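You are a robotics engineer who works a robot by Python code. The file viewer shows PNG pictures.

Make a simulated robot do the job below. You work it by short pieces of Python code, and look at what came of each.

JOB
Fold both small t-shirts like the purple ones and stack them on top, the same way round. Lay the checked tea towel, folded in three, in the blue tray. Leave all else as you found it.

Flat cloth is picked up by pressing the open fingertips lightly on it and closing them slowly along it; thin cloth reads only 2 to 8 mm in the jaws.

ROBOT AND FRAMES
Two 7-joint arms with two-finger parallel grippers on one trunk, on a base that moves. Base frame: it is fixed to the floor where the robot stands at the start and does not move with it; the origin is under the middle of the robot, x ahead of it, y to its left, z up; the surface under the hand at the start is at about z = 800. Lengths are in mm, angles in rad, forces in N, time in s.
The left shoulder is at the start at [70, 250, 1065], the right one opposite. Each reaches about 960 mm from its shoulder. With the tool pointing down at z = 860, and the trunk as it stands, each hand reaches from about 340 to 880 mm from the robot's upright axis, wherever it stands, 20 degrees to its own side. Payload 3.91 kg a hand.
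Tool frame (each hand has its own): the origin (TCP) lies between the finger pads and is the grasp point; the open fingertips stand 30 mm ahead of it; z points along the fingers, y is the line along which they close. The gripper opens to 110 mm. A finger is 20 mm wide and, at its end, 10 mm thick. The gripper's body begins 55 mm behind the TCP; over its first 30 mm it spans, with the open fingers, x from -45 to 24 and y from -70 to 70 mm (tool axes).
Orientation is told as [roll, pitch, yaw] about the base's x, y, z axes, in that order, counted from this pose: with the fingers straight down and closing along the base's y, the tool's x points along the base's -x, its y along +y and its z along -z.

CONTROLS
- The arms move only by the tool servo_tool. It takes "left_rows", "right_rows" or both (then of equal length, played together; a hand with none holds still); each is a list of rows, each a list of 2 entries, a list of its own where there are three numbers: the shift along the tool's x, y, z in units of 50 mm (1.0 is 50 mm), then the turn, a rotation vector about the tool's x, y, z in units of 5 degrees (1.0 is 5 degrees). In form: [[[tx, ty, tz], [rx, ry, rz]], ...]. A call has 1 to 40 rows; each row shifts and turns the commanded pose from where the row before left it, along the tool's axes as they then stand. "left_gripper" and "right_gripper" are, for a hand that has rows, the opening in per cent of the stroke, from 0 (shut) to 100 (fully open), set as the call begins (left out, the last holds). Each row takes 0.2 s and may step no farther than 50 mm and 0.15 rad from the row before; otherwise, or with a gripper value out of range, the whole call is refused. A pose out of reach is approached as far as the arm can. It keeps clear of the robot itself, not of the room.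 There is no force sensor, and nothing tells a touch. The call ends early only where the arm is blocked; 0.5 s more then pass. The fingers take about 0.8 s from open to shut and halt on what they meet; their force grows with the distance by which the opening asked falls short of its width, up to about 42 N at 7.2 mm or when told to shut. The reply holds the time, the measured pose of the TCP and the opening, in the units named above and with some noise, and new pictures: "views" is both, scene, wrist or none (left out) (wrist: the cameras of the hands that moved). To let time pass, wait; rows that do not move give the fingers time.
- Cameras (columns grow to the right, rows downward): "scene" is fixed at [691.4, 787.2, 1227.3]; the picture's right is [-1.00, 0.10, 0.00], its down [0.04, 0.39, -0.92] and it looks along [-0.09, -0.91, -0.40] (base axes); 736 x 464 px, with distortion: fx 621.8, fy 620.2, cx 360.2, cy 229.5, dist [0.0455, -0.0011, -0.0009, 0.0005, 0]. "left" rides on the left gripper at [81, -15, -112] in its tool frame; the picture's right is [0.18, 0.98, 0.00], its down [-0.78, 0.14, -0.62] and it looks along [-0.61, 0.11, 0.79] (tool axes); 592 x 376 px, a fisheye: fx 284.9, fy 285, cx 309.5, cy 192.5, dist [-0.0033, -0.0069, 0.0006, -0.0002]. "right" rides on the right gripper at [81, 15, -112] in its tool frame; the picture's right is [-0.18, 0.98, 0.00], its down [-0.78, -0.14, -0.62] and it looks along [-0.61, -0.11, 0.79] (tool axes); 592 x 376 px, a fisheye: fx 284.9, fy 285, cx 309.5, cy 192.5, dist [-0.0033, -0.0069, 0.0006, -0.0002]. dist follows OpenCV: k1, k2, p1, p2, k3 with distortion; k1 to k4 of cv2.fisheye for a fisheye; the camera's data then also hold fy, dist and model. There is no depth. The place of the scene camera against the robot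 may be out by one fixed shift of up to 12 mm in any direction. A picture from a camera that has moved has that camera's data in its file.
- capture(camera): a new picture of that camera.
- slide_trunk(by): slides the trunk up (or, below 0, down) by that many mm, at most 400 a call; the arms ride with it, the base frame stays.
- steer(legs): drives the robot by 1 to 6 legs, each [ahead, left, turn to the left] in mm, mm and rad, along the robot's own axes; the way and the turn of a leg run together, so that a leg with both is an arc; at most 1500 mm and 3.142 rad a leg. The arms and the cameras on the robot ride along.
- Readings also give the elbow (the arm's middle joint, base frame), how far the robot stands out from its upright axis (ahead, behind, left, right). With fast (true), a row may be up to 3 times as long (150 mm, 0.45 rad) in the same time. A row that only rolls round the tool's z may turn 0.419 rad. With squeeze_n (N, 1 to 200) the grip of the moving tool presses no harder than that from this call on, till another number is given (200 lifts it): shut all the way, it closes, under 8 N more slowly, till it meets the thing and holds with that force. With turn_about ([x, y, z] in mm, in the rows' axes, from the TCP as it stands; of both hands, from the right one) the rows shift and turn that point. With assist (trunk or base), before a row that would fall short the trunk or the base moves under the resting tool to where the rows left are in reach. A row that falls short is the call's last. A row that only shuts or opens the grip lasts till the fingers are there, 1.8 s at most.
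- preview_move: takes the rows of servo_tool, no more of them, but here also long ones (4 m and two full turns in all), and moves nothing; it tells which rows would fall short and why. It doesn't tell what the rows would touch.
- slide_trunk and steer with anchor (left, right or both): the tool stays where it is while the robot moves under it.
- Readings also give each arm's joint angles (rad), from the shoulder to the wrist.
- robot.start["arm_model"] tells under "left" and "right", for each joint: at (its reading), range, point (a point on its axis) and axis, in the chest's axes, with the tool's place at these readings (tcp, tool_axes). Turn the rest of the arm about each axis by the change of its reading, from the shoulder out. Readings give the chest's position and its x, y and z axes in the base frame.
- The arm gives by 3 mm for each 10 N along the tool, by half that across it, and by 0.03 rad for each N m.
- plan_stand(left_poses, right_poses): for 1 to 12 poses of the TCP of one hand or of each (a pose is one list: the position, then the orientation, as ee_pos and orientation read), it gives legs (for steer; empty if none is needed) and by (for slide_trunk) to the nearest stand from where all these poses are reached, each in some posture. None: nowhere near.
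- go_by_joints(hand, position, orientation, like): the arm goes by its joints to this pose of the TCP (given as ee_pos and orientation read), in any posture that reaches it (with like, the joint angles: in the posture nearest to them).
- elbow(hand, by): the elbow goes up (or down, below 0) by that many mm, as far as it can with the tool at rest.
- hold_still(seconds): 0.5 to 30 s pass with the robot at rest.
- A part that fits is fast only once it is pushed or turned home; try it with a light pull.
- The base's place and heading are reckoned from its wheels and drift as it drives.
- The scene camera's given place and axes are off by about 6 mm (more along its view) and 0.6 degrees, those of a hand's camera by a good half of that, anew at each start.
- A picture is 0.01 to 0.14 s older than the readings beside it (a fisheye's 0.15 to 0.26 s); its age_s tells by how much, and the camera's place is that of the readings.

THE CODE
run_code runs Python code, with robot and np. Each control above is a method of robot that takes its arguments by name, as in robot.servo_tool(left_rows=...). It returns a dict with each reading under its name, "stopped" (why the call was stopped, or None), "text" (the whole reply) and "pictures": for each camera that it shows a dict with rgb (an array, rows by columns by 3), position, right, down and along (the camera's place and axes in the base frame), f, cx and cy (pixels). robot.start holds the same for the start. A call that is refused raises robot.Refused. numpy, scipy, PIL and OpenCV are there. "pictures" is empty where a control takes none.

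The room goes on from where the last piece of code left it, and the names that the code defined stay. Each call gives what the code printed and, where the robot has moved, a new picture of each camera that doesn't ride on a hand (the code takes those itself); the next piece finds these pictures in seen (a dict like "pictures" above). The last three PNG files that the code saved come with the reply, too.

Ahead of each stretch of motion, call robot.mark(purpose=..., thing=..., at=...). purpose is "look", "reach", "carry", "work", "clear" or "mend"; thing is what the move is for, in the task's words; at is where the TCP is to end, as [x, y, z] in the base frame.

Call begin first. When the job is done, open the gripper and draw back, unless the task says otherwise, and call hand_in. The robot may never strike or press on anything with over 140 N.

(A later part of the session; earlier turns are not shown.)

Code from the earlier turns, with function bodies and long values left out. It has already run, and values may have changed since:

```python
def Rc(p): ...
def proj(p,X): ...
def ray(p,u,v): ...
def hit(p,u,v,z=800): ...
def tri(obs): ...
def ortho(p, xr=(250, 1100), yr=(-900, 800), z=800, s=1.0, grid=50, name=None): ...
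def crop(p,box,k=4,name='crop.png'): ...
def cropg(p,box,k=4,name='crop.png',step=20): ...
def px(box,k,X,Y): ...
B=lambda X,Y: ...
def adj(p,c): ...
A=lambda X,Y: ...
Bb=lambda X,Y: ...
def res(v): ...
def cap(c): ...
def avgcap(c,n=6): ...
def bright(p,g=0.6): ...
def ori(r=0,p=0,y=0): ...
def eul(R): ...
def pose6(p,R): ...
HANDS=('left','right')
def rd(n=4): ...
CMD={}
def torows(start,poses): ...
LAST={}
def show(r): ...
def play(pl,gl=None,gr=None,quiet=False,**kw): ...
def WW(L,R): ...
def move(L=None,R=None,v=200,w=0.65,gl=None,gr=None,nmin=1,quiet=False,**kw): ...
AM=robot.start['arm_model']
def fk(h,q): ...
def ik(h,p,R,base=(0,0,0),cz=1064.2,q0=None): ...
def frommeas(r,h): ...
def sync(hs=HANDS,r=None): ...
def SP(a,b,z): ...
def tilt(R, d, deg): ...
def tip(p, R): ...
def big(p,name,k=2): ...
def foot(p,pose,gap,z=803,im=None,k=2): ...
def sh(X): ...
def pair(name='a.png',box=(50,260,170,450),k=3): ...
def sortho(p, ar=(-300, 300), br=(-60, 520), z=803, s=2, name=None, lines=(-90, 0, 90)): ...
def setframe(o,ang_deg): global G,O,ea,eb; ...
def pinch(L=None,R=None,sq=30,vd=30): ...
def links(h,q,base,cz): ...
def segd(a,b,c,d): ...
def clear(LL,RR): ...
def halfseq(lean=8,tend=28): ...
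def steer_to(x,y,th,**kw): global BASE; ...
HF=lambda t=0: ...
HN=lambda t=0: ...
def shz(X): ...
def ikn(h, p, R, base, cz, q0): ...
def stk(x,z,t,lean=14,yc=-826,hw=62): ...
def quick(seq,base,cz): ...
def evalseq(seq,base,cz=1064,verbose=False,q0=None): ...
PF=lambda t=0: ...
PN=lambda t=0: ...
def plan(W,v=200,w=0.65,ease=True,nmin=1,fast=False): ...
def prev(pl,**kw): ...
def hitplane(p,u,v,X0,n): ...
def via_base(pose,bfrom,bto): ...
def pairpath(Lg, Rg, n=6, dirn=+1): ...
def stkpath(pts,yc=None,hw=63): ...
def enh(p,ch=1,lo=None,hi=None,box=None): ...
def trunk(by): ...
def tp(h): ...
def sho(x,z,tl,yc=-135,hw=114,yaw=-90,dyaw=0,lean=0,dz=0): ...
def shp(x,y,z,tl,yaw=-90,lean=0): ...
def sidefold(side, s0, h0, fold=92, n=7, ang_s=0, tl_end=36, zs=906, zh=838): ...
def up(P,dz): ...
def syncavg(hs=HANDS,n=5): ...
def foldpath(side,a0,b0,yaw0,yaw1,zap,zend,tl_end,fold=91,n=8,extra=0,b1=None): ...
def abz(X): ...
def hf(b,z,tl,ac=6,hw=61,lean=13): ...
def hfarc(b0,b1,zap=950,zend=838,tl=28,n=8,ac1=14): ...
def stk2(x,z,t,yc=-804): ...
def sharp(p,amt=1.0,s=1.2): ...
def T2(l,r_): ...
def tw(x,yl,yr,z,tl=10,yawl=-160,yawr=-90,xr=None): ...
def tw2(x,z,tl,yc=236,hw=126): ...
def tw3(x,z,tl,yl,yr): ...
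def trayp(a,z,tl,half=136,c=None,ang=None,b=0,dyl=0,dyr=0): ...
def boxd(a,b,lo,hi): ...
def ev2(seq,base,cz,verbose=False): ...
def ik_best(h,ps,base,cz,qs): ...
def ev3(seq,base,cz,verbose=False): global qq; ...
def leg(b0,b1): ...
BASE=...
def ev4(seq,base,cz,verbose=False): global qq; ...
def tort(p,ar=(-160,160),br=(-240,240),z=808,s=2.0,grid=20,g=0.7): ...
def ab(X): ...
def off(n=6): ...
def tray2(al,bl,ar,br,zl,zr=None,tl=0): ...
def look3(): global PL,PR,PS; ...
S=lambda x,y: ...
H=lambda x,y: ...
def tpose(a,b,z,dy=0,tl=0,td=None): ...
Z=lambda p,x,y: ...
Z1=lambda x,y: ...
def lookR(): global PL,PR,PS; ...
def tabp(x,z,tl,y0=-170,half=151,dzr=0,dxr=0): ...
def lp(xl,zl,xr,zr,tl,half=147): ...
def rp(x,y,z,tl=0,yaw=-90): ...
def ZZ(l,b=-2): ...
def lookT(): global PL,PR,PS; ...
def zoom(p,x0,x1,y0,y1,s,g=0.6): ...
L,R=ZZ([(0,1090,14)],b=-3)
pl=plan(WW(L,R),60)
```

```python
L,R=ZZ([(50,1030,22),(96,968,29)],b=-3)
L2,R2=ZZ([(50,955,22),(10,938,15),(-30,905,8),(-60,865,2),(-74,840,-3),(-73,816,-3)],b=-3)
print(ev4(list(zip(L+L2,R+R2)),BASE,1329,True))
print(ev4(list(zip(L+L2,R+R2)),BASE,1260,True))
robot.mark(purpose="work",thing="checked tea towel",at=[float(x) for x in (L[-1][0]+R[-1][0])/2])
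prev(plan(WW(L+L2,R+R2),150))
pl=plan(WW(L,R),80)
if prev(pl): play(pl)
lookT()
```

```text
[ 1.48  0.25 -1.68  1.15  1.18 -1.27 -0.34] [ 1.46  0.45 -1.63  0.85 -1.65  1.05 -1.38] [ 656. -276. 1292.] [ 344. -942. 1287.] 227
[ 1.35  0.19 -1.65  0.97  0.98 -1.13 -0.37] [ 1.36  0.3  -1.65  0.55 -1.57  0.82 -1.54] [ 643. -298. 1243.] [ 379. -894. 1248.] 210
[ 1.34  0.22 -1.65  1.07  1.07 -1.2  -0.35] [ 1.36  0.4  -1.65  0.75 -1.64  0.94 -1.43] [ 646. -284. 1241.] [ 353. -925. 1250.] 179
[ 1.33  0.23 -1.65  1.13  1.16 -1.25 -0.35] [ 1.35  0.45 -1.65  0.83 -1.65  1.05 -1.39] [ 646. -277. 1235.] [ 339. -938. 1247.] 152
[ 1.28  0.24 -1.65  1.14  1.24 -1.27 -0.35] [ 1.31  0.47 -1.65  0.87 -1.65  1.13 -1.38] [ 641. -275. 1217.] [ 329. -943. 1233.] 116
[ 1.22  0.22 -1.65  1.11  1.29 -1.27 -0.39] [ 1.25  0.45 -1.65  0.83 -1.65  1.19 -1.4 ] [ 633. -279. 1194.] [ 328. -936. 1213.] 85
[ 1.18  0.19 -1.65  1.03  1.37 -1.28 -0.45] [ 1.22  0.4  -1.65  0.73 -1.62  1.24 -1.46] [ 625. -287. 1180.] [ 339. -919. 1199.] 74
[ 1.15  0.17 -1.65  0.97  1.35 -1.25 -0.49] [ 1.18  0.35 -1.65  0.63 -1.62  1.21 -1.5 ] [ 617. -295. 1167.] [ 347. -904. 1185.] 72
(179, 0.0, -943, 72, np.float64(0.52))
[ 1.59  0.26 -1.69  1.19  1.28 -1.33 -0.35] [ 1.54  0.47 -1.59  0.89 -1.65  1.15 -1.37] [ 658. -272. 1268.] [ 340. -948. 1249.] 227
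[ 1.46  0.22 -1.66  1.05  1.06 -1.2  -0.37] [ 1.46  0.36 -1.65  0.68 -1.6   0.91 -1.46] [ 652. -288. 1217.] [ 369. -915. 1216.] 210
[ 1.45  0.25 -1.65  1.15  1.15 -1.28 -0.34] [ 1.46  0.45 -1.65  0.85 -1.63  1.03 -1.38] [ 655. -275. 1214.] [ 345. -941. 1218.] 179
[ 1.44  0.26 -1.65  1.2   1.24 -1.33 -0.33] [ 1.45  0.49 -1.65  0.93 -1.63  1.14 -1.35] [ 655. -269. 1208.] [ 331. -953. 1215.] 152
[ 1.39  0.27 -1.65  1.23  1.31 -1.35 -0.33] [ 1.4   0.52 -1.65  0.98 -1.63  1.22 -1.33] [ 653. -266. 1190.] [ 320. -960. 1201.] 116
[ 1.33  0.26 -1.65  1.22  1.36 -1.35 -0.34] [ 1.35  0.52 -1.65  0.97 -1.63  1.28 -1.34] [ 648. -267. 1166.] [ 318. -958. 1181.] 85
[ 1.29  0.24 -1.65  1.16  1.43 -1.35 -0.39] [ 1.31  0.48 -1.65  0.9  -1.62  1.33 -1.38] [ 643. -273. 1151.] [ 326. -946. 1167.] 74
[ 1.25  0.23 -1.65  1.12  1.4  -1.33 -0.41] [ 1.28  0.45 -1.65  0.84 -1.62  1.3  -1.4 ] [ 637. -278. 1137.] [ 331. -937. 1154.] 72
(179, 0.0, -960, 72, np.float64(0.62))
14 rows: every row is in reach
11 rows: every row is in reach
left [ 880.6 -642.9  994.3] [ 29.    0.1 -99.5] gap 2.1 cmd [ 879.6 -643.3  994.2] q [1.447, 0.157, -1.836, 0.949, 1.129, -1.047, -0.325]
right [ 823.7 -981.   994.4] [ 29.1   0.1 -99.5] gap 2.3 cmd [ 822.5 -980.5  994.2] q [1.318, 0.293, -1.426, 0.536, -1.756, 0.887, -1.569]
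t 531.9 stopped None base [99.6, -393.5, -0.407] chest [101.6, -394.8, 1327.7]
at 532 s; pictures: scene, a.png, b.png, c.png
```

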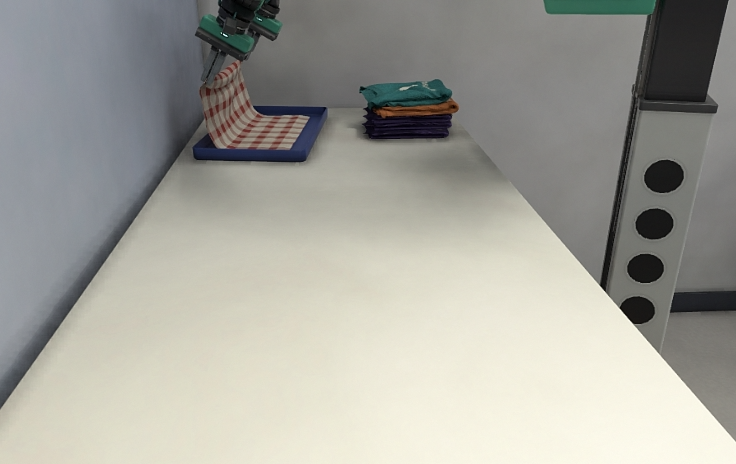

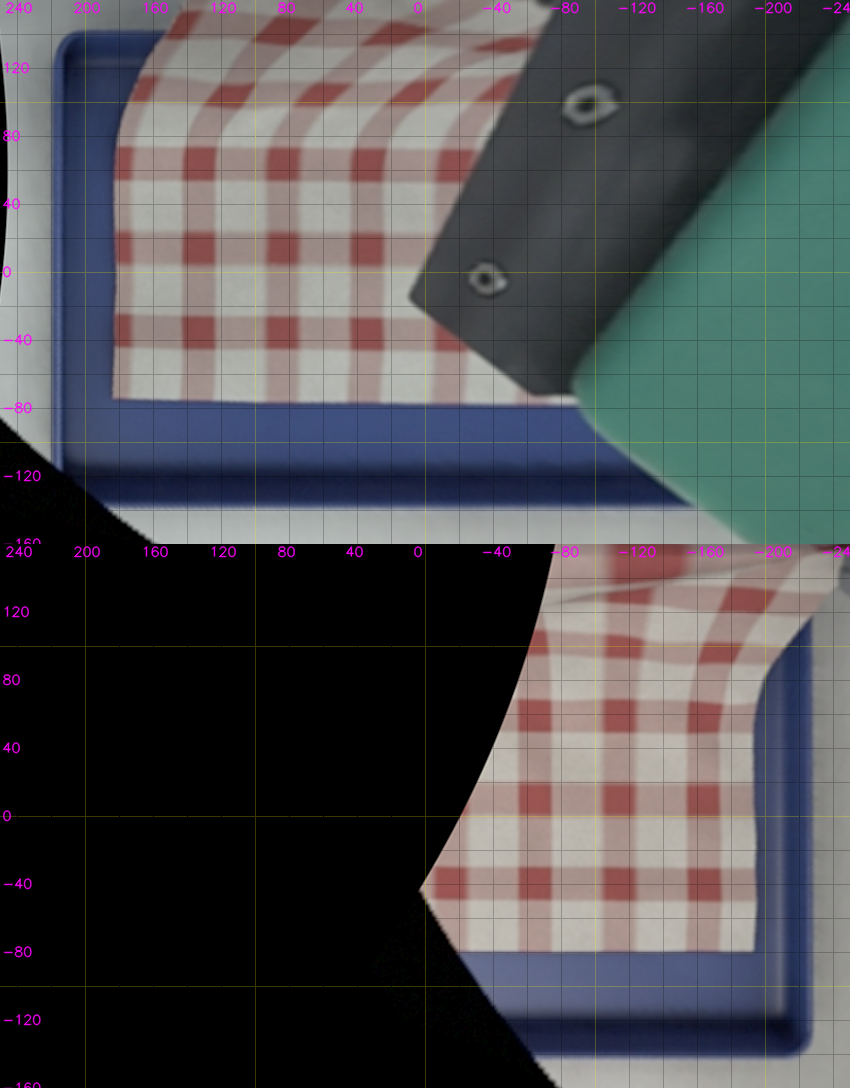

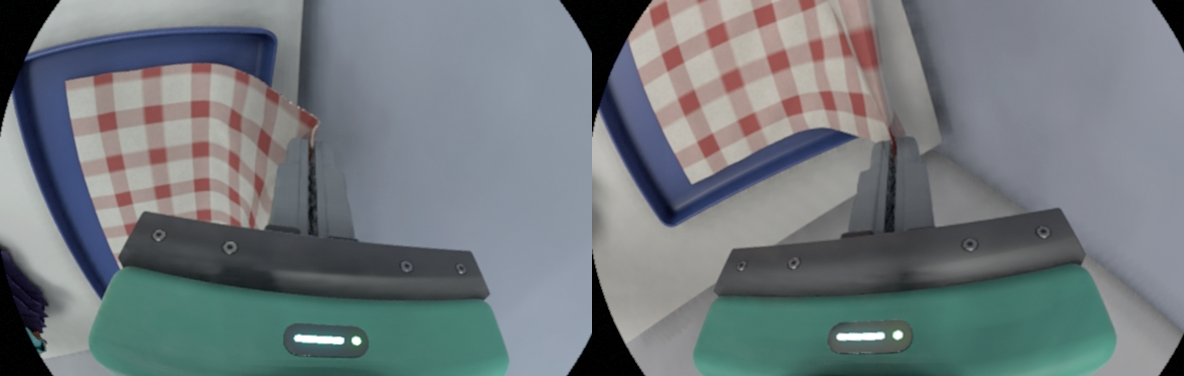

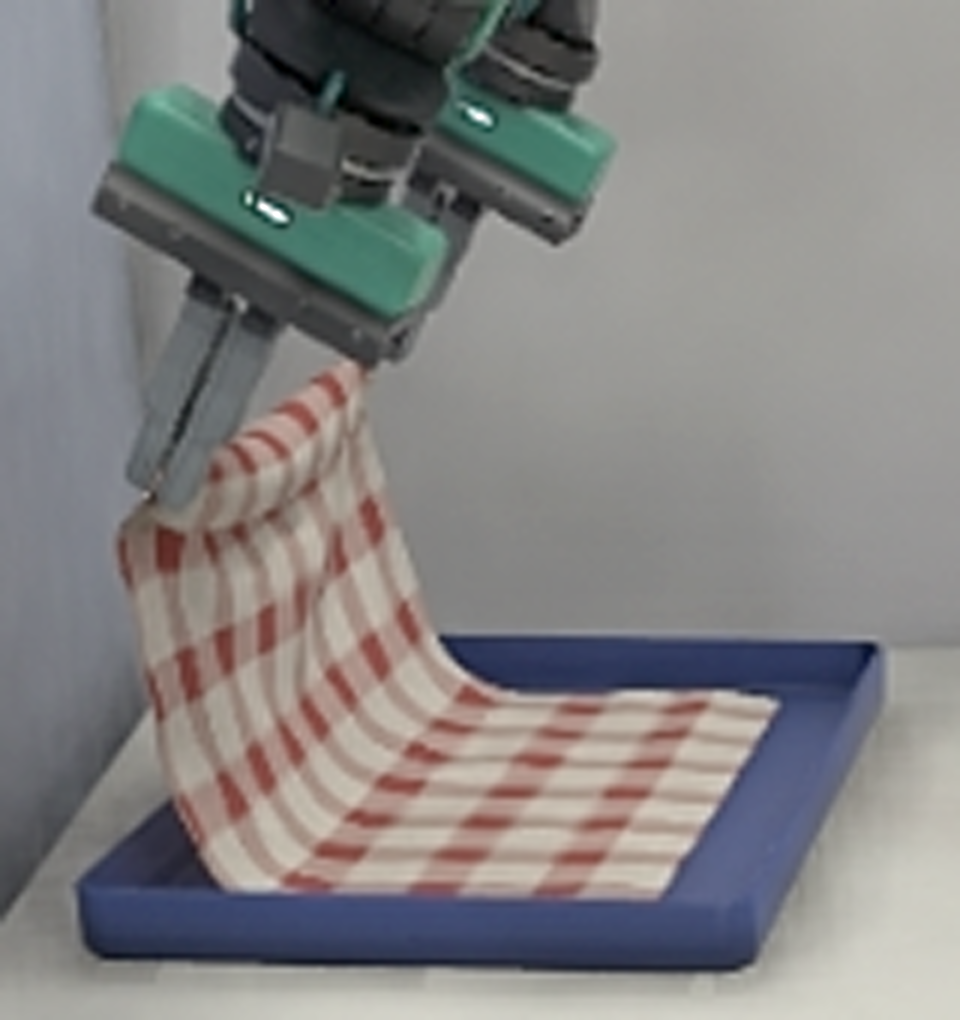

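```python
L,R=ZZ([(60,959,22),(20,947,14),(-15,922,7),(-44,886,0)],b=-4)
robot.mark(purpose="work",thing="checked tea towel",at=[float(x) for x in (L[-1][0]+R[-1][0])/2])
pl=plan(WW(L,R),80)
if prev(pl): play(pl)
lookT()
```

```text
11 rows: every row is in reach
left [ 758.4 -624.3  915.6] [ -0.1  -0.2 -99.4] gap 2.1 cmd [ 755.7 -623.3  916. ] q [1.307, 0.18, -1.728, 1.012, 1.452, -1.257, -0.463]
right [ 697.2 -959.7  916.3] [ -0.1   0.3 -99.5] gap 2.3 cmd [ 698.7 -960.6  916. ] q [1.253, 0.396, -1.524, 0.717, -1.705, 1.297, -1.475]
t 534.8 stopped None base [99.6, -393.5, -0.407] chest [101.8, -395.1, 1329.0]
at 535 s; pictures: scene, a.png, b.png, c.png
```

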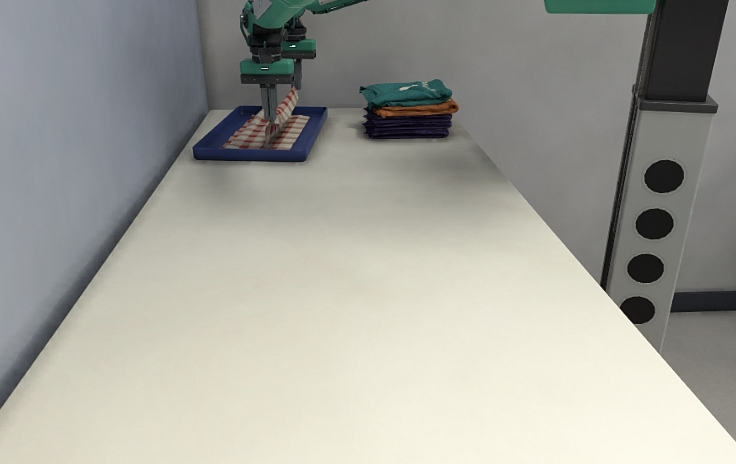

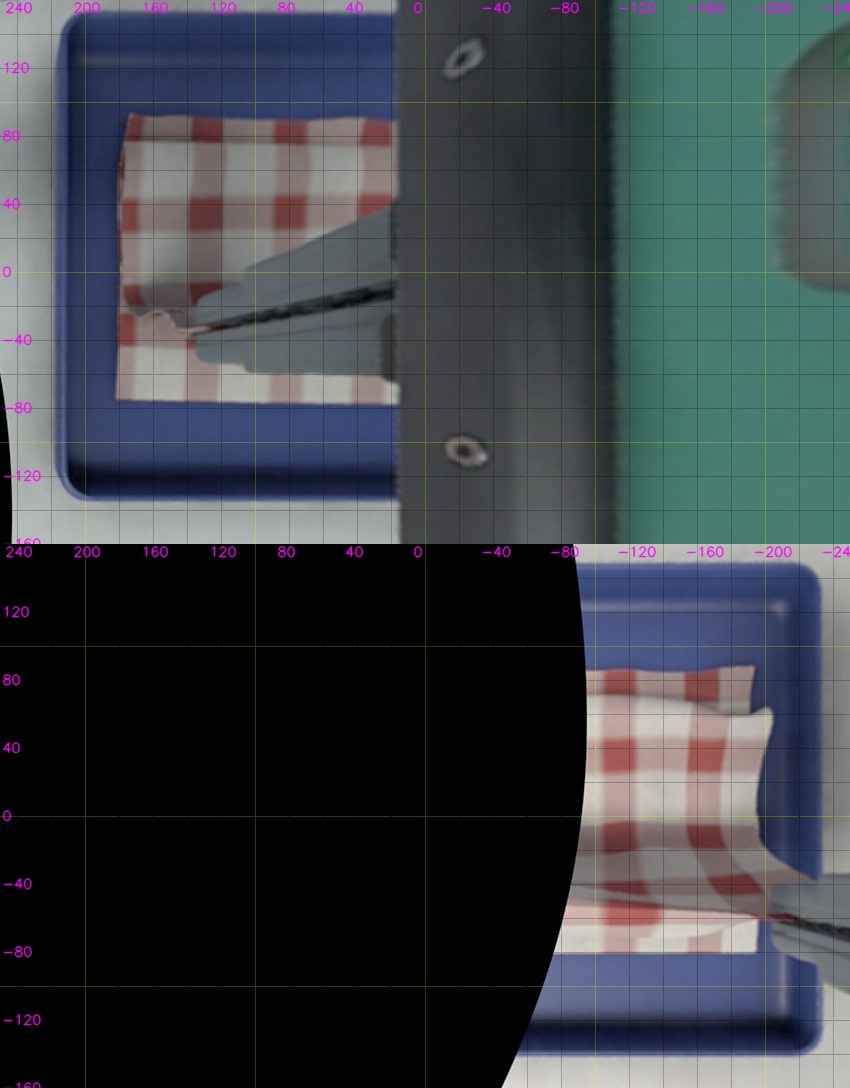

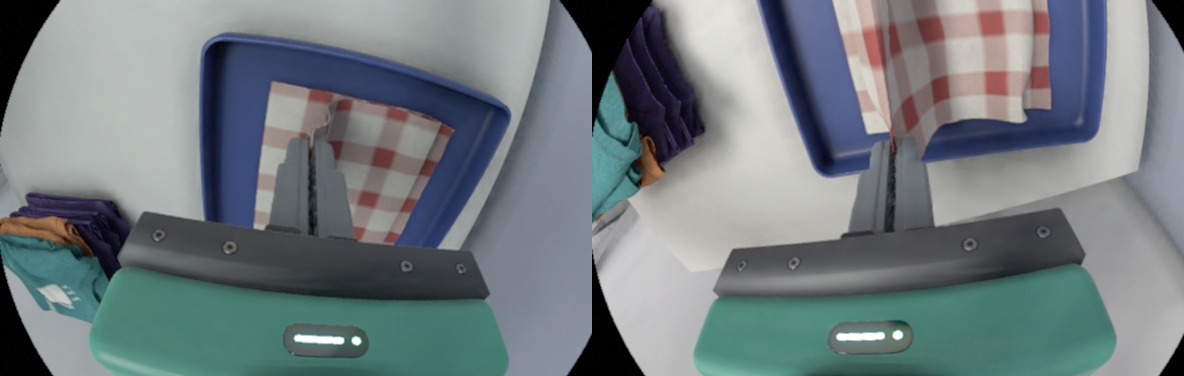

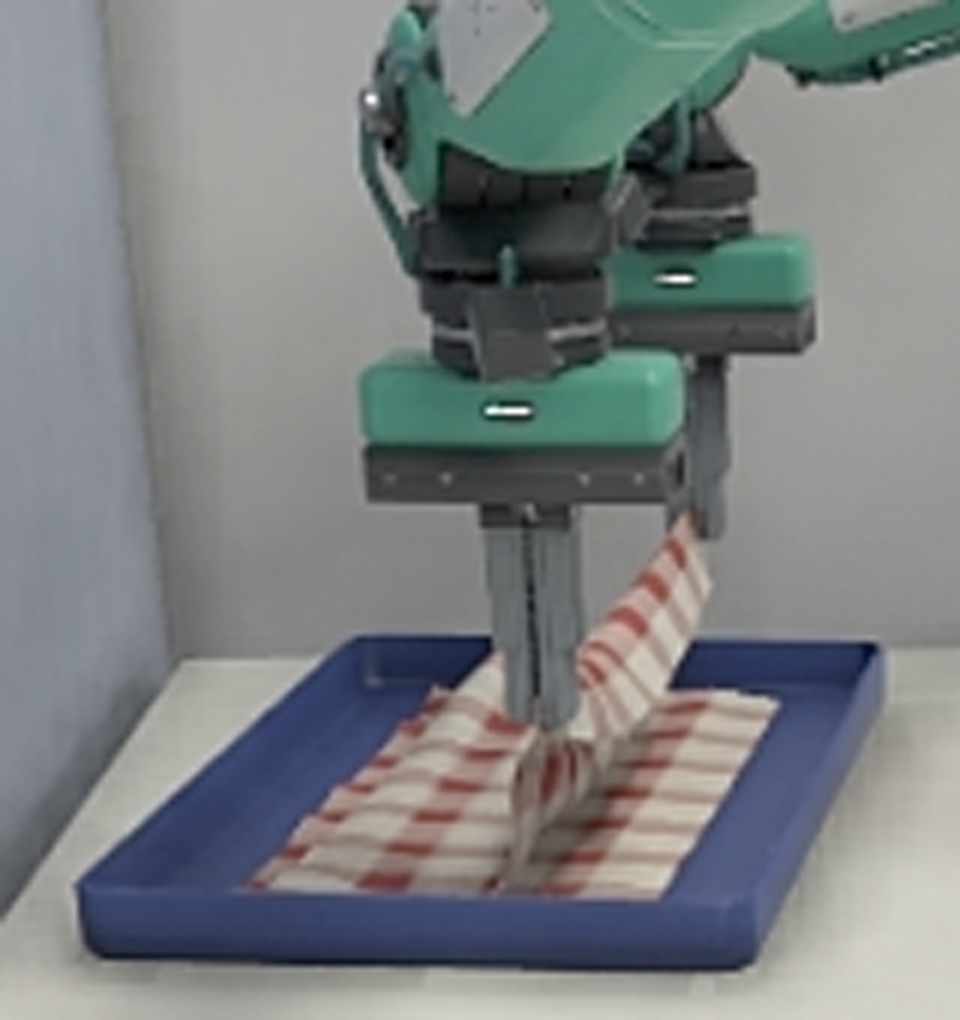

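```python
L,R=ZZ([(-10,925,8),(40,960,19),(96,980,29),(101,952,31),(93,930,30),(70,917,24),(40,899,16),(10,873,7)],b=-4)
print(ev4(list(zip(L,R)),BASE,1329,False))
robot.mark(purpose="mend",thing="checked tea towel",at=[float(x) for x in (L[-1][0]+R[-1][0])/2])
pl=plan(WW(L,R),[120,120,100,60,60,70,70,70])
if prev(pl): play(pl)
lookT()
```

```text
(179, 0.0, -928, 140, np.float64(0.32))
19 rows: every row is in reach
left [ 805.2 -635.4  902.1] [  6.8  -0.2 -99.5] gap 2.1 cmd [ 805.3 -631.7  902.8] q [1.292, 0.113, -1.74, 0.836, 1.381, -1.168, -0.534]
right [ 751.2 -974.5  901.3] [  7.    0.3 -99.6] gap 2.3 cmd [ 748.3 -969.   902.8] q [1.258, 0.066, -1.539, 0.042, -1.555, 1.134, -1.843]
t 540.2 stopped None base [99.6, -393.5, -0.407] chest [102.0, -395.2, 1330.6]
at 541 s; pictures: scene, a.png, b.png, c.png
```

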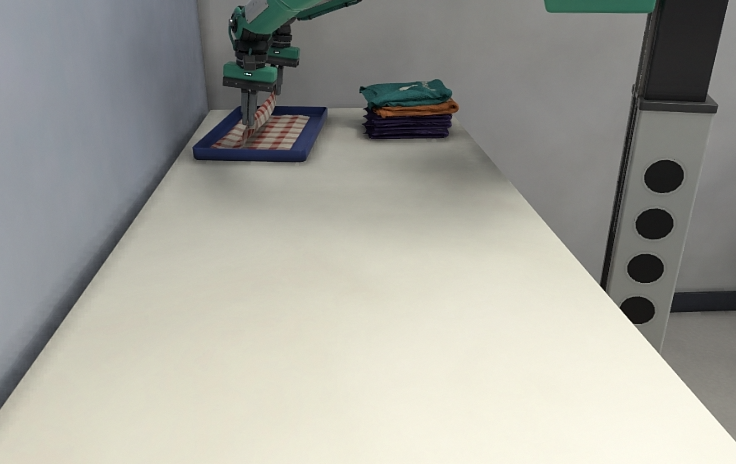

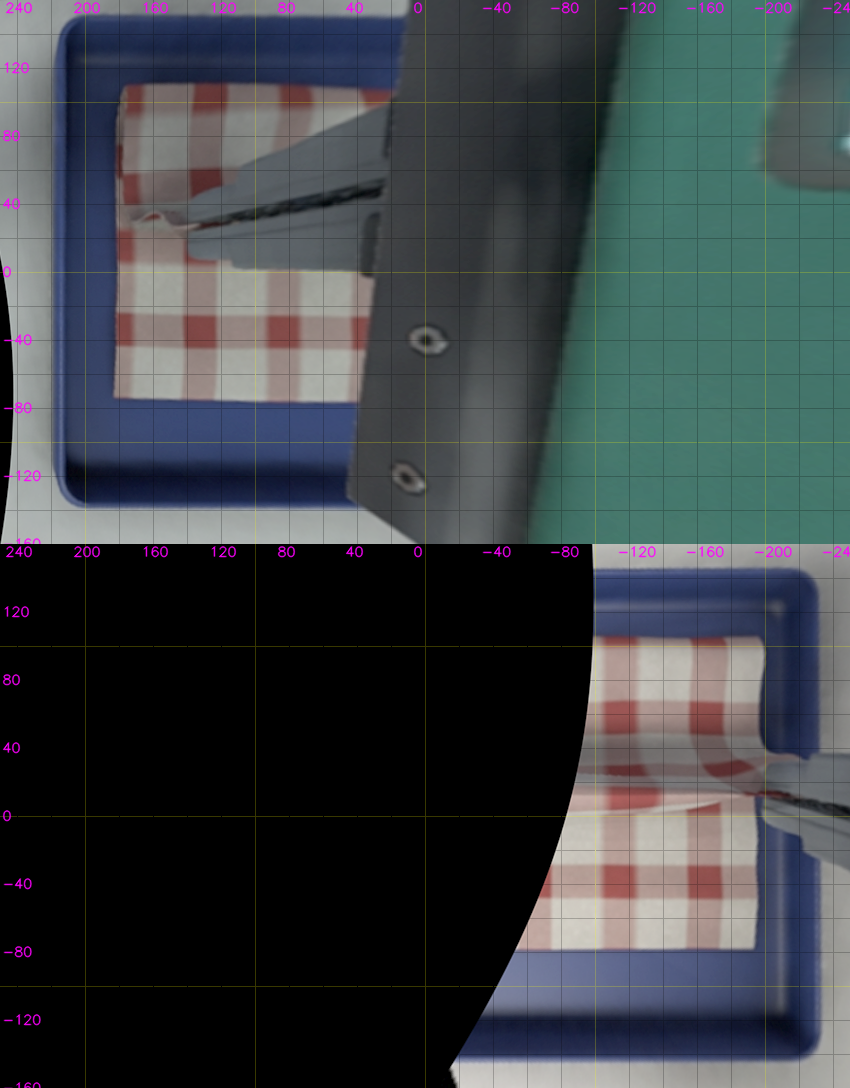

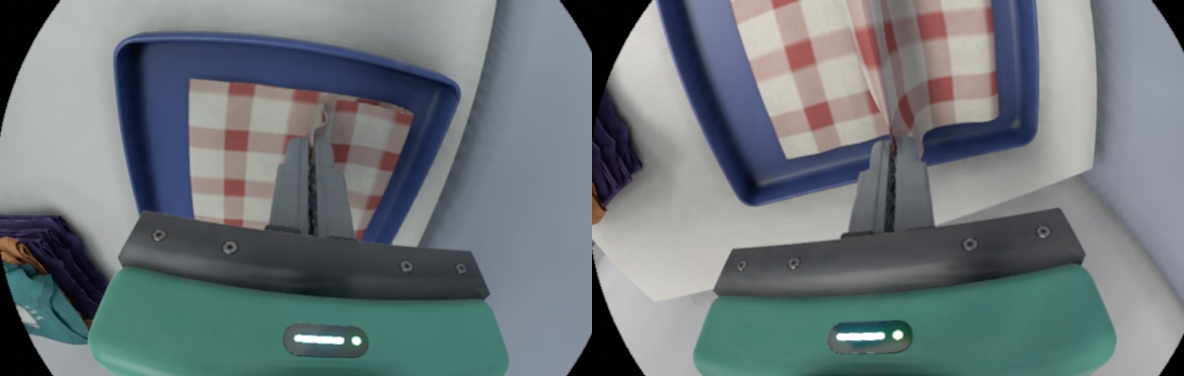

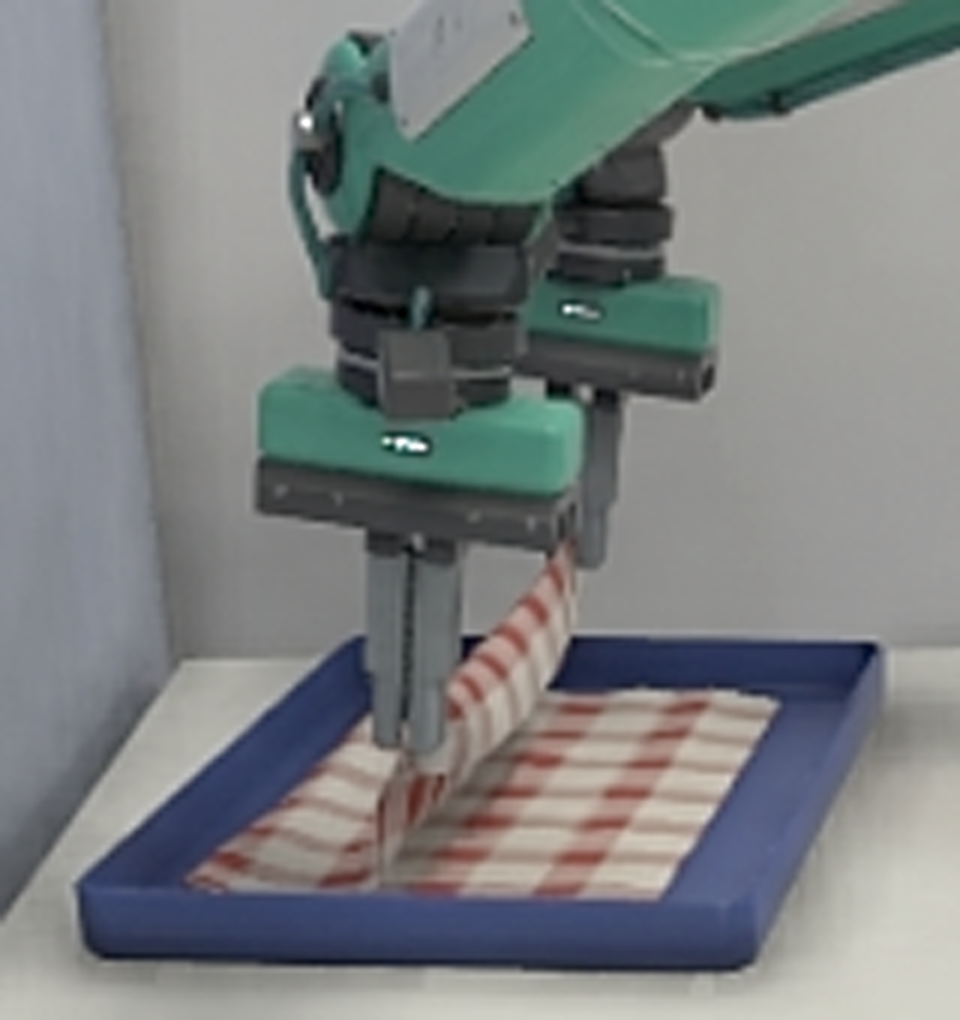

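```python
L,R=ZZ([(10,873,7),(-22,855,0),(-37,834,-3),(-23,822,-3),(-22,813,-2),(-33,813,0)],b=-4)
for cz in (1330,1300,1240): print(cz,ev4(list(zip(L,R)),BASE,cz,True))
prev(plan(WW(L[1:],R[1:]),60))
print(off())
print(LAST['r']['text'])
```

```text
[ 1.26  0.14 -1.67  0.87  1.31 -1.2  -0.53] [ 1.25  0.05 -1.67  0.03 -1.44  1.15 -1.84] [ 628. -311. 1207.] [ 418. -805. 1205.] 144
[ 1.22  0.13 -1.65  0.86  1.38 -1.25 -0.57] [ 1.23  0.05 -1.67  0.03 -1.47  1.24 -1.83] [ 623. -312. 1194.] [ 415. -804. 1196.] 123
[ 1.19  0.12 -1.65  0.82  1.42 -1.26 -0.6 ] [ 1.2   0.05 -1.65  0.03 -1.5   1.25 -1.82] [ 617. -316. 1182.] [ 411. -803. 1185.] 108
[ 1.18  0.07 -1.65  0.69  1.44 -1.24 -0.67] [ 1.19  0.08 -1.65  0.1  -1.51  1.2  -1.78] [ 608. -334. 1177.] [ 405. -813. 1182.] 108
[ 1.16  0.06 -1.65  0.68  1.42 -1.22 -0.67] [ 1.18  0.08 -1.65  0.1  -1.51  1.17 -1.78] [ 605. -336. 1172.] [ 403. -812. 1178.] 106
[ 1.16  0.11 -1.65  0.8   1.35 -1.2  -0.58] [ 1.17  0.07 -1.65  0.07 -1.49  1.17 -1.81] [ 611. -318. 1170.] [ 404. -808. 1175.] 104
1330 (176, 17.5, -813, 104, np.float64(0.0))
[ 1.3   0.16 -1.66  0.93  1.32 -1.24 -0.5 ] [ 1.29  0.05 -1.69  0.03 -1.41  1.21 -1.84] [ 635. -303. 1192.] [ 422. -807. 1189.] 150
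[ 1.26  0.16 -1.65  0.92  1.4  -1.29 -0.53] [ 1.27  0.05 -1.69  0.03 -1.44  1.3  -1.83] [ 632. -303. 1180.] [ 419. -806. 1180.] 130
[ 1.23  0.15 -1.65  0.9   1.43 -1.29 -0.56] [ 1.24  0.05 -1.68  0.03 -1.47  1.32 -1.83] [ 626. -306. 1168.] [ 416. -805. 1170.] 115
[ 1.22  0.11 -1.65  0.78  1.44 -1.28 -0.63] [ 1.23  0.08 -1.68  0.1  -1.49  1.26 -1.78] [ 619. -322. 1163.] [ 410. -815. 1167.] 115
[ 1.21  0.1  -1.65  0.78  1.42 -1.26 -0.62] [ 1.22  0.08 -1.68  0.1  -1.48  1.23 -1.78] [ 617. -322. 1158.] [ 408. -815. 1162.] 114
[ 1.2   0.14 -1.65  0.89  1.36 -1.24 -0.54] [ 1.21  0.06 -1.68  0.03 -1.45  1.24 -1.83] [ 621. -307. 1156.] [ 412. -805. 1159.] 112
1300 (178, 15.1, -815, 112, np.float64(0.0))
[ 1.37  0.2  -1.63  1.02  1.35 -1.33 -0.47] [ 1.37  0.05 -1.73  0.03 -1.38  1.32 -1.84] [ 646. -291. 1162.] [ 428. -810. 1160.] 152
[ 1.35  0.2  -1.65  1.03  1.45 -1.36 -0.49] [ 1.35  0.05 -1.73  0.03 -1.41  1.42 -1.83] [ 645. -290. 1155.] [ 426. -810. 1150.] 138
[ 1.32  0.2  -1.65  1.01  1.48 -1.36 -0.5 ] [ 1.32  0.06 -1.72  0.03 -1.43  1.44 -1.83] [ 641. -292. 1142.] [ 423. -809. 1139.] 121
[ 1.31  0.16 -1.65  0.92  1.48 -1.35 -0.56] [ 1.31  0.05 -1.69  0.03 -1.47  1.39 -1.82] [ 636. -304. 1136.] [ 423. -807. 1135.] 115
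[ 1.29  0.16 -1.65  0.92  1.46 -1.33 -0.55] [ 1.29  0.05 -1.69  0.03 -1.46  1.36 -1.82] [ 635. -304. 1131.] [ 422. -807. 1130.] 107
[ 1.29  0.19 -1.65  1.02  1.4  -1.31 -0.48] [ 1.29  0.06 -1.73  0.03 -1.41  1.36 -1.83] [ 638. -291. 1130.] [ 420. -809. 1128.] 104
1240 (183, 31.1, -810, 104, np.float64(0.0))
10 rows: right hand would fall short: row 6, 7, 8 (row 6: the arm is stretched; short by 7.0 mm and 0.017 rad; the last pose is in reach with the trunk moved by -50.0 mm; with assist the robot looks for a place from which the rows are in reach)
{'left': array([ 1.1, -2.3,  0.1]), 'right': array([ 4.4, -5.5, -1.9])}
clock: 540.2
left_ee_pos: [805.2, -635.4, 902.1]
left_orientation: [0.119, -0.003, -1.736]
left_finger_gap: 2.1
left_joint angles: [1.292, 0.113, -1.74, 0.836, 1.381, -1.168, -0.534]
left_elbow: [620.7, -316.2, 1216.2]
right_ee_pos: [751.2, -974.5, 901.3]
right_orientation: [0.123, 0.005, -1.739]
right_finger_gap: 2.3
right_joint angles: [1.258, 0.066, -1.539, 0.042, -1.555, 1.134, -1.843]
right_elbow: [412.3, -802.5, 1209.4]
left joints allow a turn about the tool's z of: [2.443, -3.491]
right joints allow a turn about the tool's z of: [4.712, -1.222]
trunk travel left (down, up): [-764.0, 176.0]
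robot x, y, heading: [99.6, -393.5, -0.407]
stands out: [884.0, 290.0, 355.0, 332.0]
chest position: [102.0, -395.2, 1330.6]
chest axes: [[0.92, -0.392, -0.0052], [0.392, 0.92, 0.0007], [0.0046, -0.0027, 1.0]]
at 541 s; pictures: scene
```

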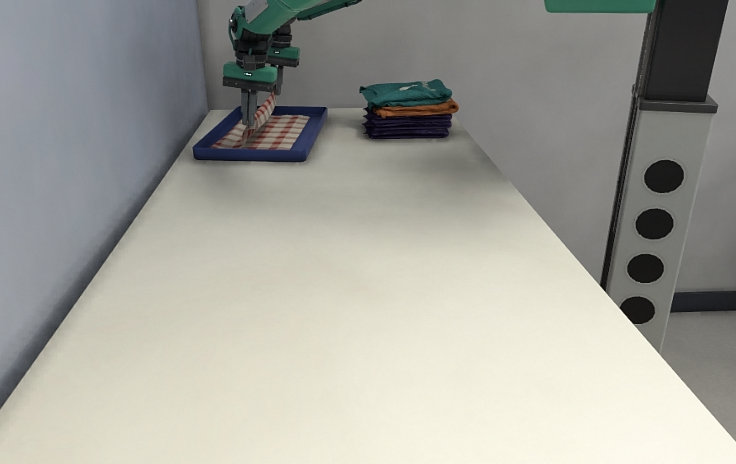

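```python
print(np.round(AM['right']['range'],2).tolist())
q=np.array(LAST['r']['right_joint angles'])
for q4 in (0.0,0.04,0.1,0.2,0.3,0.4,0.5,0.6,0.7,0.8,1.0):
    qq_=q.copy(); qq_[3]=q4; l=links('right',qq_,BASE,1330.6); print(q4,round(np.linalg.norm(l[0][0]-l[1][1]),1))
l=links('right',q,BASE,1330.6); print('shoulder',l[0][0].round(0),'wrist',l[1][1].round(0),fk('right',q)[0])
R0=frommeas(LAST['r'],'right'); wl=R0[1].T@(l[1][1]-R0[0]); print(wl)
for cz in (1330.6,1300,1270,1240):
    sh=l[0][0]+[0,0,cz-1330.6]
    print(cz,[round(np.linalg.norm(p+Rr@wl-sh),1) for p,Rr in R])
```

```text
[[-1.15, 2.97], [-0.4, 2.57], [-2.57, 2.57], [0.03, 2.51], [-2.86, 2.86], [-2.01, 2.01], [-3.0, 3.0]]
0.0 770.0
0.04 770.7
0.1 771.0
0.2 770.2
0.3 767.3
0.4 762.6
0.5 756.0
0.6 747.5
0.7 737.1
0.8 724.9
1.0 695.0
shoulder [  68. -654. 1331.] wrist [ 729. -976. 1097.] [ 824.49013164 -279.5926544  -421.80466415]
[  -3.95307985    2.13848574 -197.0237134 ]
1330.6 [np.float64(765.3), np.float64(766.6), np.float64(771.0), np.float64(787.8), np.float64(788.4), np.float64(771.4)]
1300 [np.float64(756.6), np.float64(757.2), np.float64(760.8), np.float64(777.4), np.float64(777.6), np.float64(760.4)]
1270 [np.float64(749.1), np.float64(749.1), np.float64(751.9), np.float64(768.2), np.float64(768.1), np.float64(750.7)]
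1240 [np.float64(742.8), np.float64(742.1), np.float64(744.1), np.float64(760.1), np.float64(759.6), np.float64(742.0)]
at 541 s; pictures: none, as the robot has not moved
```

```python
for tgt in [(-8,864,7),(-15,860,10),(-22,855,8),(-22,855,14)]:
    L,R=ZZ([tgt],b=-4); print(tgt,[round(np.linalg.norm(R[0][0]+R[0][1]@wl-(l[0][0]+[0,0,d])),1) for d in (0,-100)]); prev(plan(WW(L,R),50))
```

```text
Traceback (most recent call last):
  File "code223", line 3, in ZZ
    P=[trayp(a,z,t,half=171,b=b) for a,z,t in l]; return [p[0] for p in P],[p[1] for p in P]
       ~~~~~^^^^^^^^^^^^^^^^^^^^
  File "code154", line 5, in trayp
    return tuple(tip(c+a*u+(b+s*half)*v+[0,0,z],tilt(ori(0,0,yw+d),u,tl)) for s,d in ((1,dyl),(-1,dyr)))
  File "code154", line 5, in <genexpr>
    return tuple(tip(c+a*u+(b+s*half)*v+[0,0,z],tilt(ori(0,0,yw+d),u,tl)) for s,d in ((1,dyl),(-1,dyr)))
                                                     ~~~^^^^^^^^^^
  File "code7", line 12, in ori
    def ori(r=0,p=0,y=0): return Rot.from_euler('xyz',[r,p,y],degrees=True).as_matrix()@R0
                                 ~~~~~~~~~~~~~~~~~~~~~~~~~~~~~~~~~~~~~~~~~~~~~~~~~~~~~~^~~
ValueError: setting an array element with a sequence. The requested array has an inhomogeneous shape after 2 dimensions. The detected shape was (2, 3) + inhomogeneous part.
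at 541 s; pictures: none, as the robot has not moved
```

```python
R0=np.diag([-1.,1.,-1.])
L,R=ZZ([(10,873,7)],b=-4); print(np.abs(L[0][0]-CMD['left'][0]).max(),np.abs(R[0][1]-CMD['right'][1]).max())
SH_=l[0][0].copy()
for tgt in [(-8,864,7),(-15,860,10),(-22,855,8),(-22,855,14)]:
    L,R=ZZ([tgt],b=-4); print(tgt,[round(np.linalg.norm(R[0][0]+R[0][1]@wl-(SH_+[0,0,d])),1) for d in (0,-100)]); prev(plan(WW(L,R),50))
```

```text
1.1368683772161603e-13 1.942890293094024e-16
(-8, 864, 7) [np.float64(751.7), np.float64(725.8)]
3 rows: every row is in reach
(-15, 860, 10) [np.float64(736.6), np.float64(709.3)]
4 rows: every row is in reach
(-22, 855, 8) [np.float64(738.6), np.float64(710.9)]
5 rows: every row is in reach
(-22, 855, 14) [np.float64(719.2), np.float64(690.0)]
6 rows: every row is in reach
at 541 s; pictures: scene
```

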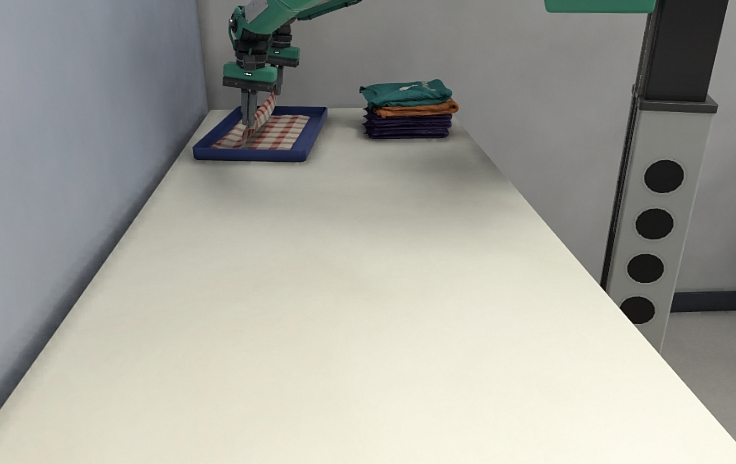

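```python
L,R=ZZ([(-16,862,6)],b=-5)
robot.mark(purpose="work",thing="checked tea towel",at=[float(x) for x in (L[-1][0]+R[-1][0])/2])
r=play(plan(WW(L,R),50)); o=off(); print(o)
if r['right_joint angles'][3]>0.35 and np.abs(o['right']).max()<4:
    r=robot.slide_trunk(by=-120,anchor='both'); LAST['r']=r; show(r); print(r['stopped'],off())
lookT()
```

```text
left [ 781.6 -630.5  892. ] [  6.   -0.2 -99.4] gap 2.1 cmd [ 780.  -628.5  891.8] q [1.279, 0.148, -1.749, 0.939, 1.36, -1.171, -0.459]
right [ 726.4 -966.6  892. ] [  6.3  -0.2 -99.6] gap 2.3 cmd [ 723.  -965.7  891.8] q [1.218, 0.321, -1.489, 0.569, -1.735, 1.159, -1.546]
t 542.6 stopped None base [99.6, -393.5, -0.407] chest [102.1, -394.3, 1328.6]
{'left': array([ 0.7, -0.4,  0.9]), 'right': array([ 2.6, -0.8,  0.8])}
left [ 780.7 -629.1  892.9] [  6.   -0.2 -99.4] gap 2.1 cmd [ 780.  -628.5  891.8] q [1.461, 0.223, -1.724, 1.127, 1.449, -1.316, -0.394]
right [ 724.6 -966.3  892.9] [  5.9  -0.1 -99.7] gap 2.3 cmd [ 723.  -965.7  891.8] q [1.372, 0.45, -1.496, 0.833, -1.717, 1.337, -1.417]
t 545.2 stopped None base [99.6, -393.5, -0.407] chest [101.1, -394.8, 1207.9]
None {'left': array([-0.2, -0.4,  1.7]), 'right': array([ 2.6, -0.7,  1.8])}
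at 545 s; pictures: scene, a.png, b.png, c.png
```

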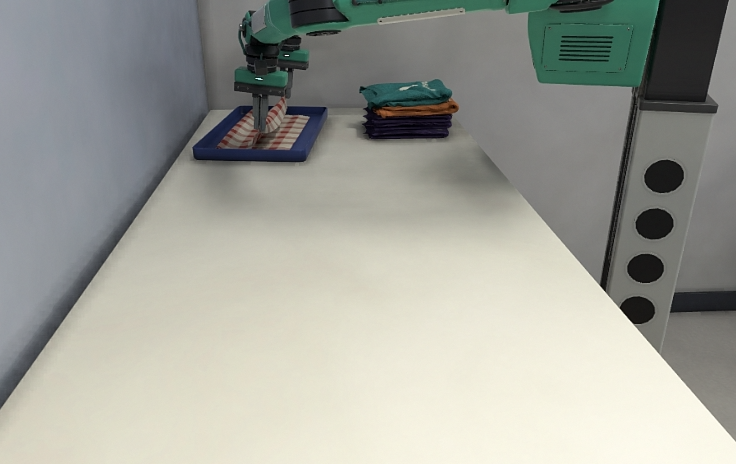

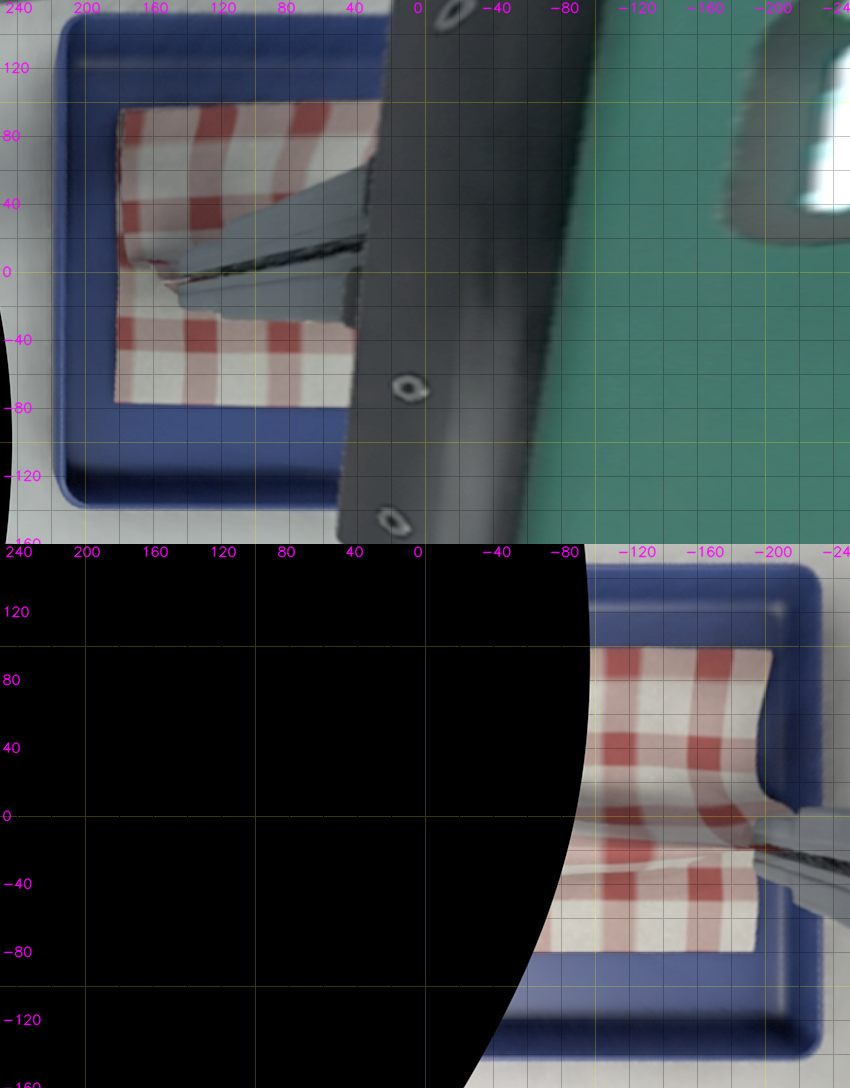

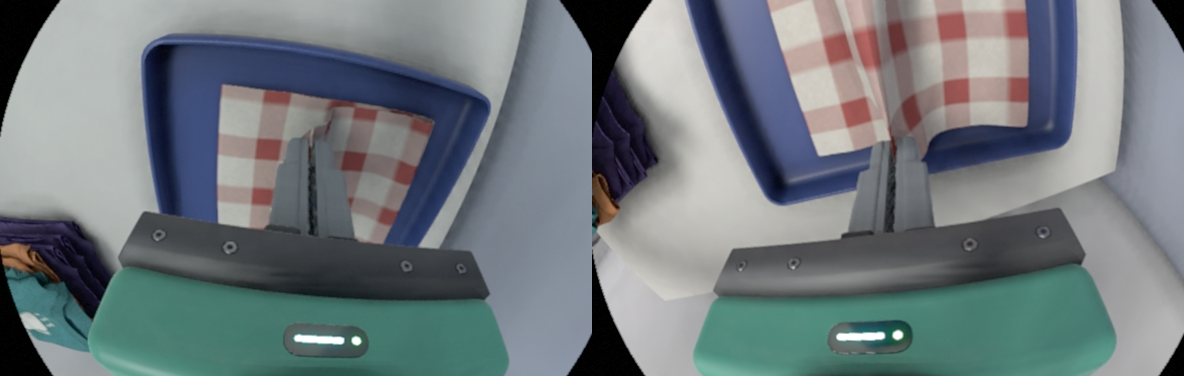

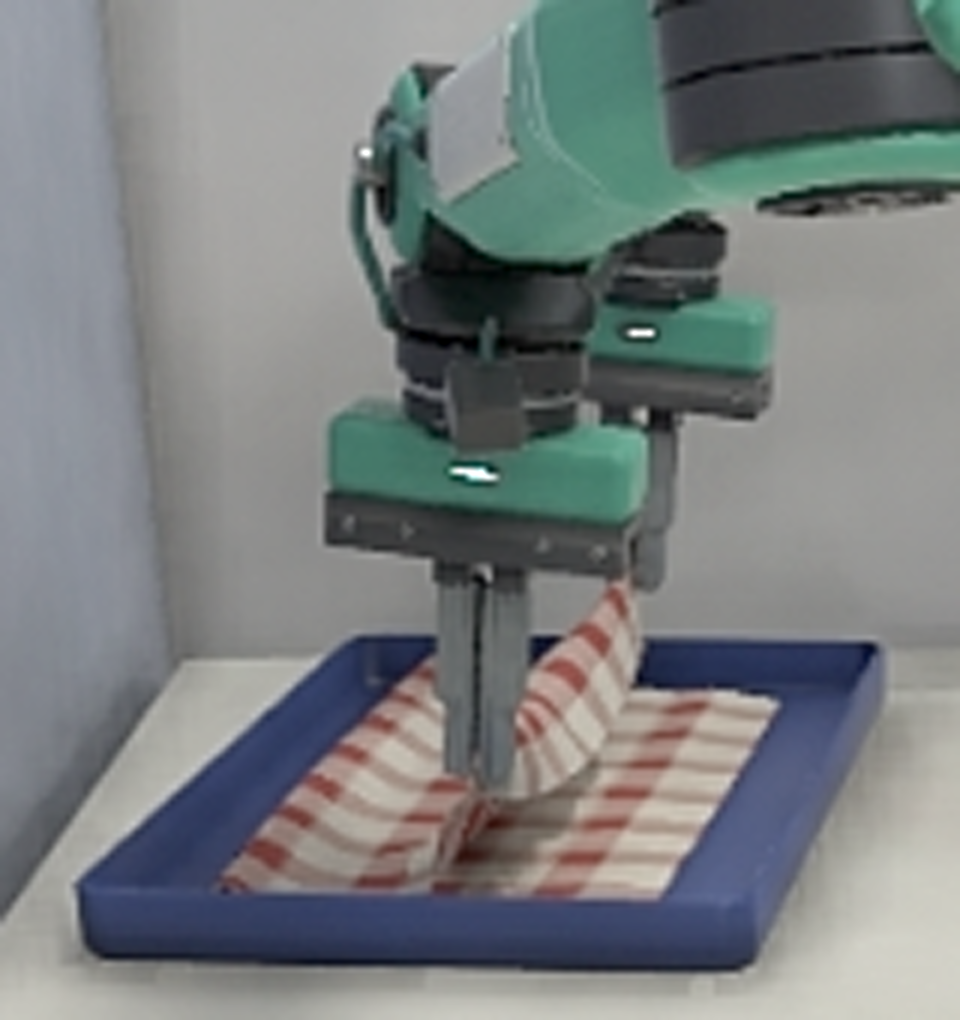

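```python
for h in HANDS: CMD[h]=(CMD[h][0]+np.array({'left':[0,-0.4,1.5],'right':[2.2,-0.7,1.5]}[h]),CMD[h][1])
L,R=ZZ([(-44,850,1),(-66,837,-6)],b=-5)
print(ev4(list(zip(L,R)),BASE,1208,True))
robot.mark(purpose="work",thing="checked tea towel",at=[float(x) for x in (L[-1][0]+R[-1][0])/2])
pl=plan(WW(L,R),45)
if prev(pl): play(pl)
print(off())
lookT()
```

```text
[ 1.39  0.25 -1.65  1.18  1.44 -1.38 -0.39] [ 1.4   0.48 -1.64  0.9  -1.6   1.35 -1.38] [ 652. -273. 1138.] [ 332. -949. 1146.] 97
[ 1.37  0.24 -1.65  1.14  1.54 -1.42 -0.43] [ 1.38  0.45 -1.65  0.85 -1.57  1.45 -1.41] [ 649. -278. 1130.] [ 339. -941. 1140.] 88
(179, 0.0, -949, 88, np.float64(0.56))
7 rows: every row is in reach
left [ 737.5 -622.8  864.1] [ -6.   -0.2 -99.4] gap 2.1 cmd [ 736.9 -621.2  866.8] q [1.389, 0.222, -1.677, 1.115, 1.569, -1.4, -0.435]
right [ 678.9 -959.1  865.7] [ -6.1  -0.2 -99.6] gap 2.3 cmd [ 679.9 -958.4  866.8] q [1.344, 0.457, -1.529, 0.845, -1.674, 1.492, -1.412]
t 546.9 stopped None base [99.6, -393.5, -0.407] chest [101.2, -394.8, 1207.8]
{'left': array([-0.9, -1.3, -2.2]), 'right': array([-0.7,  1.1, -1.9])}
at 547 s; pictures: scene, a.png, b.png, c.png
```

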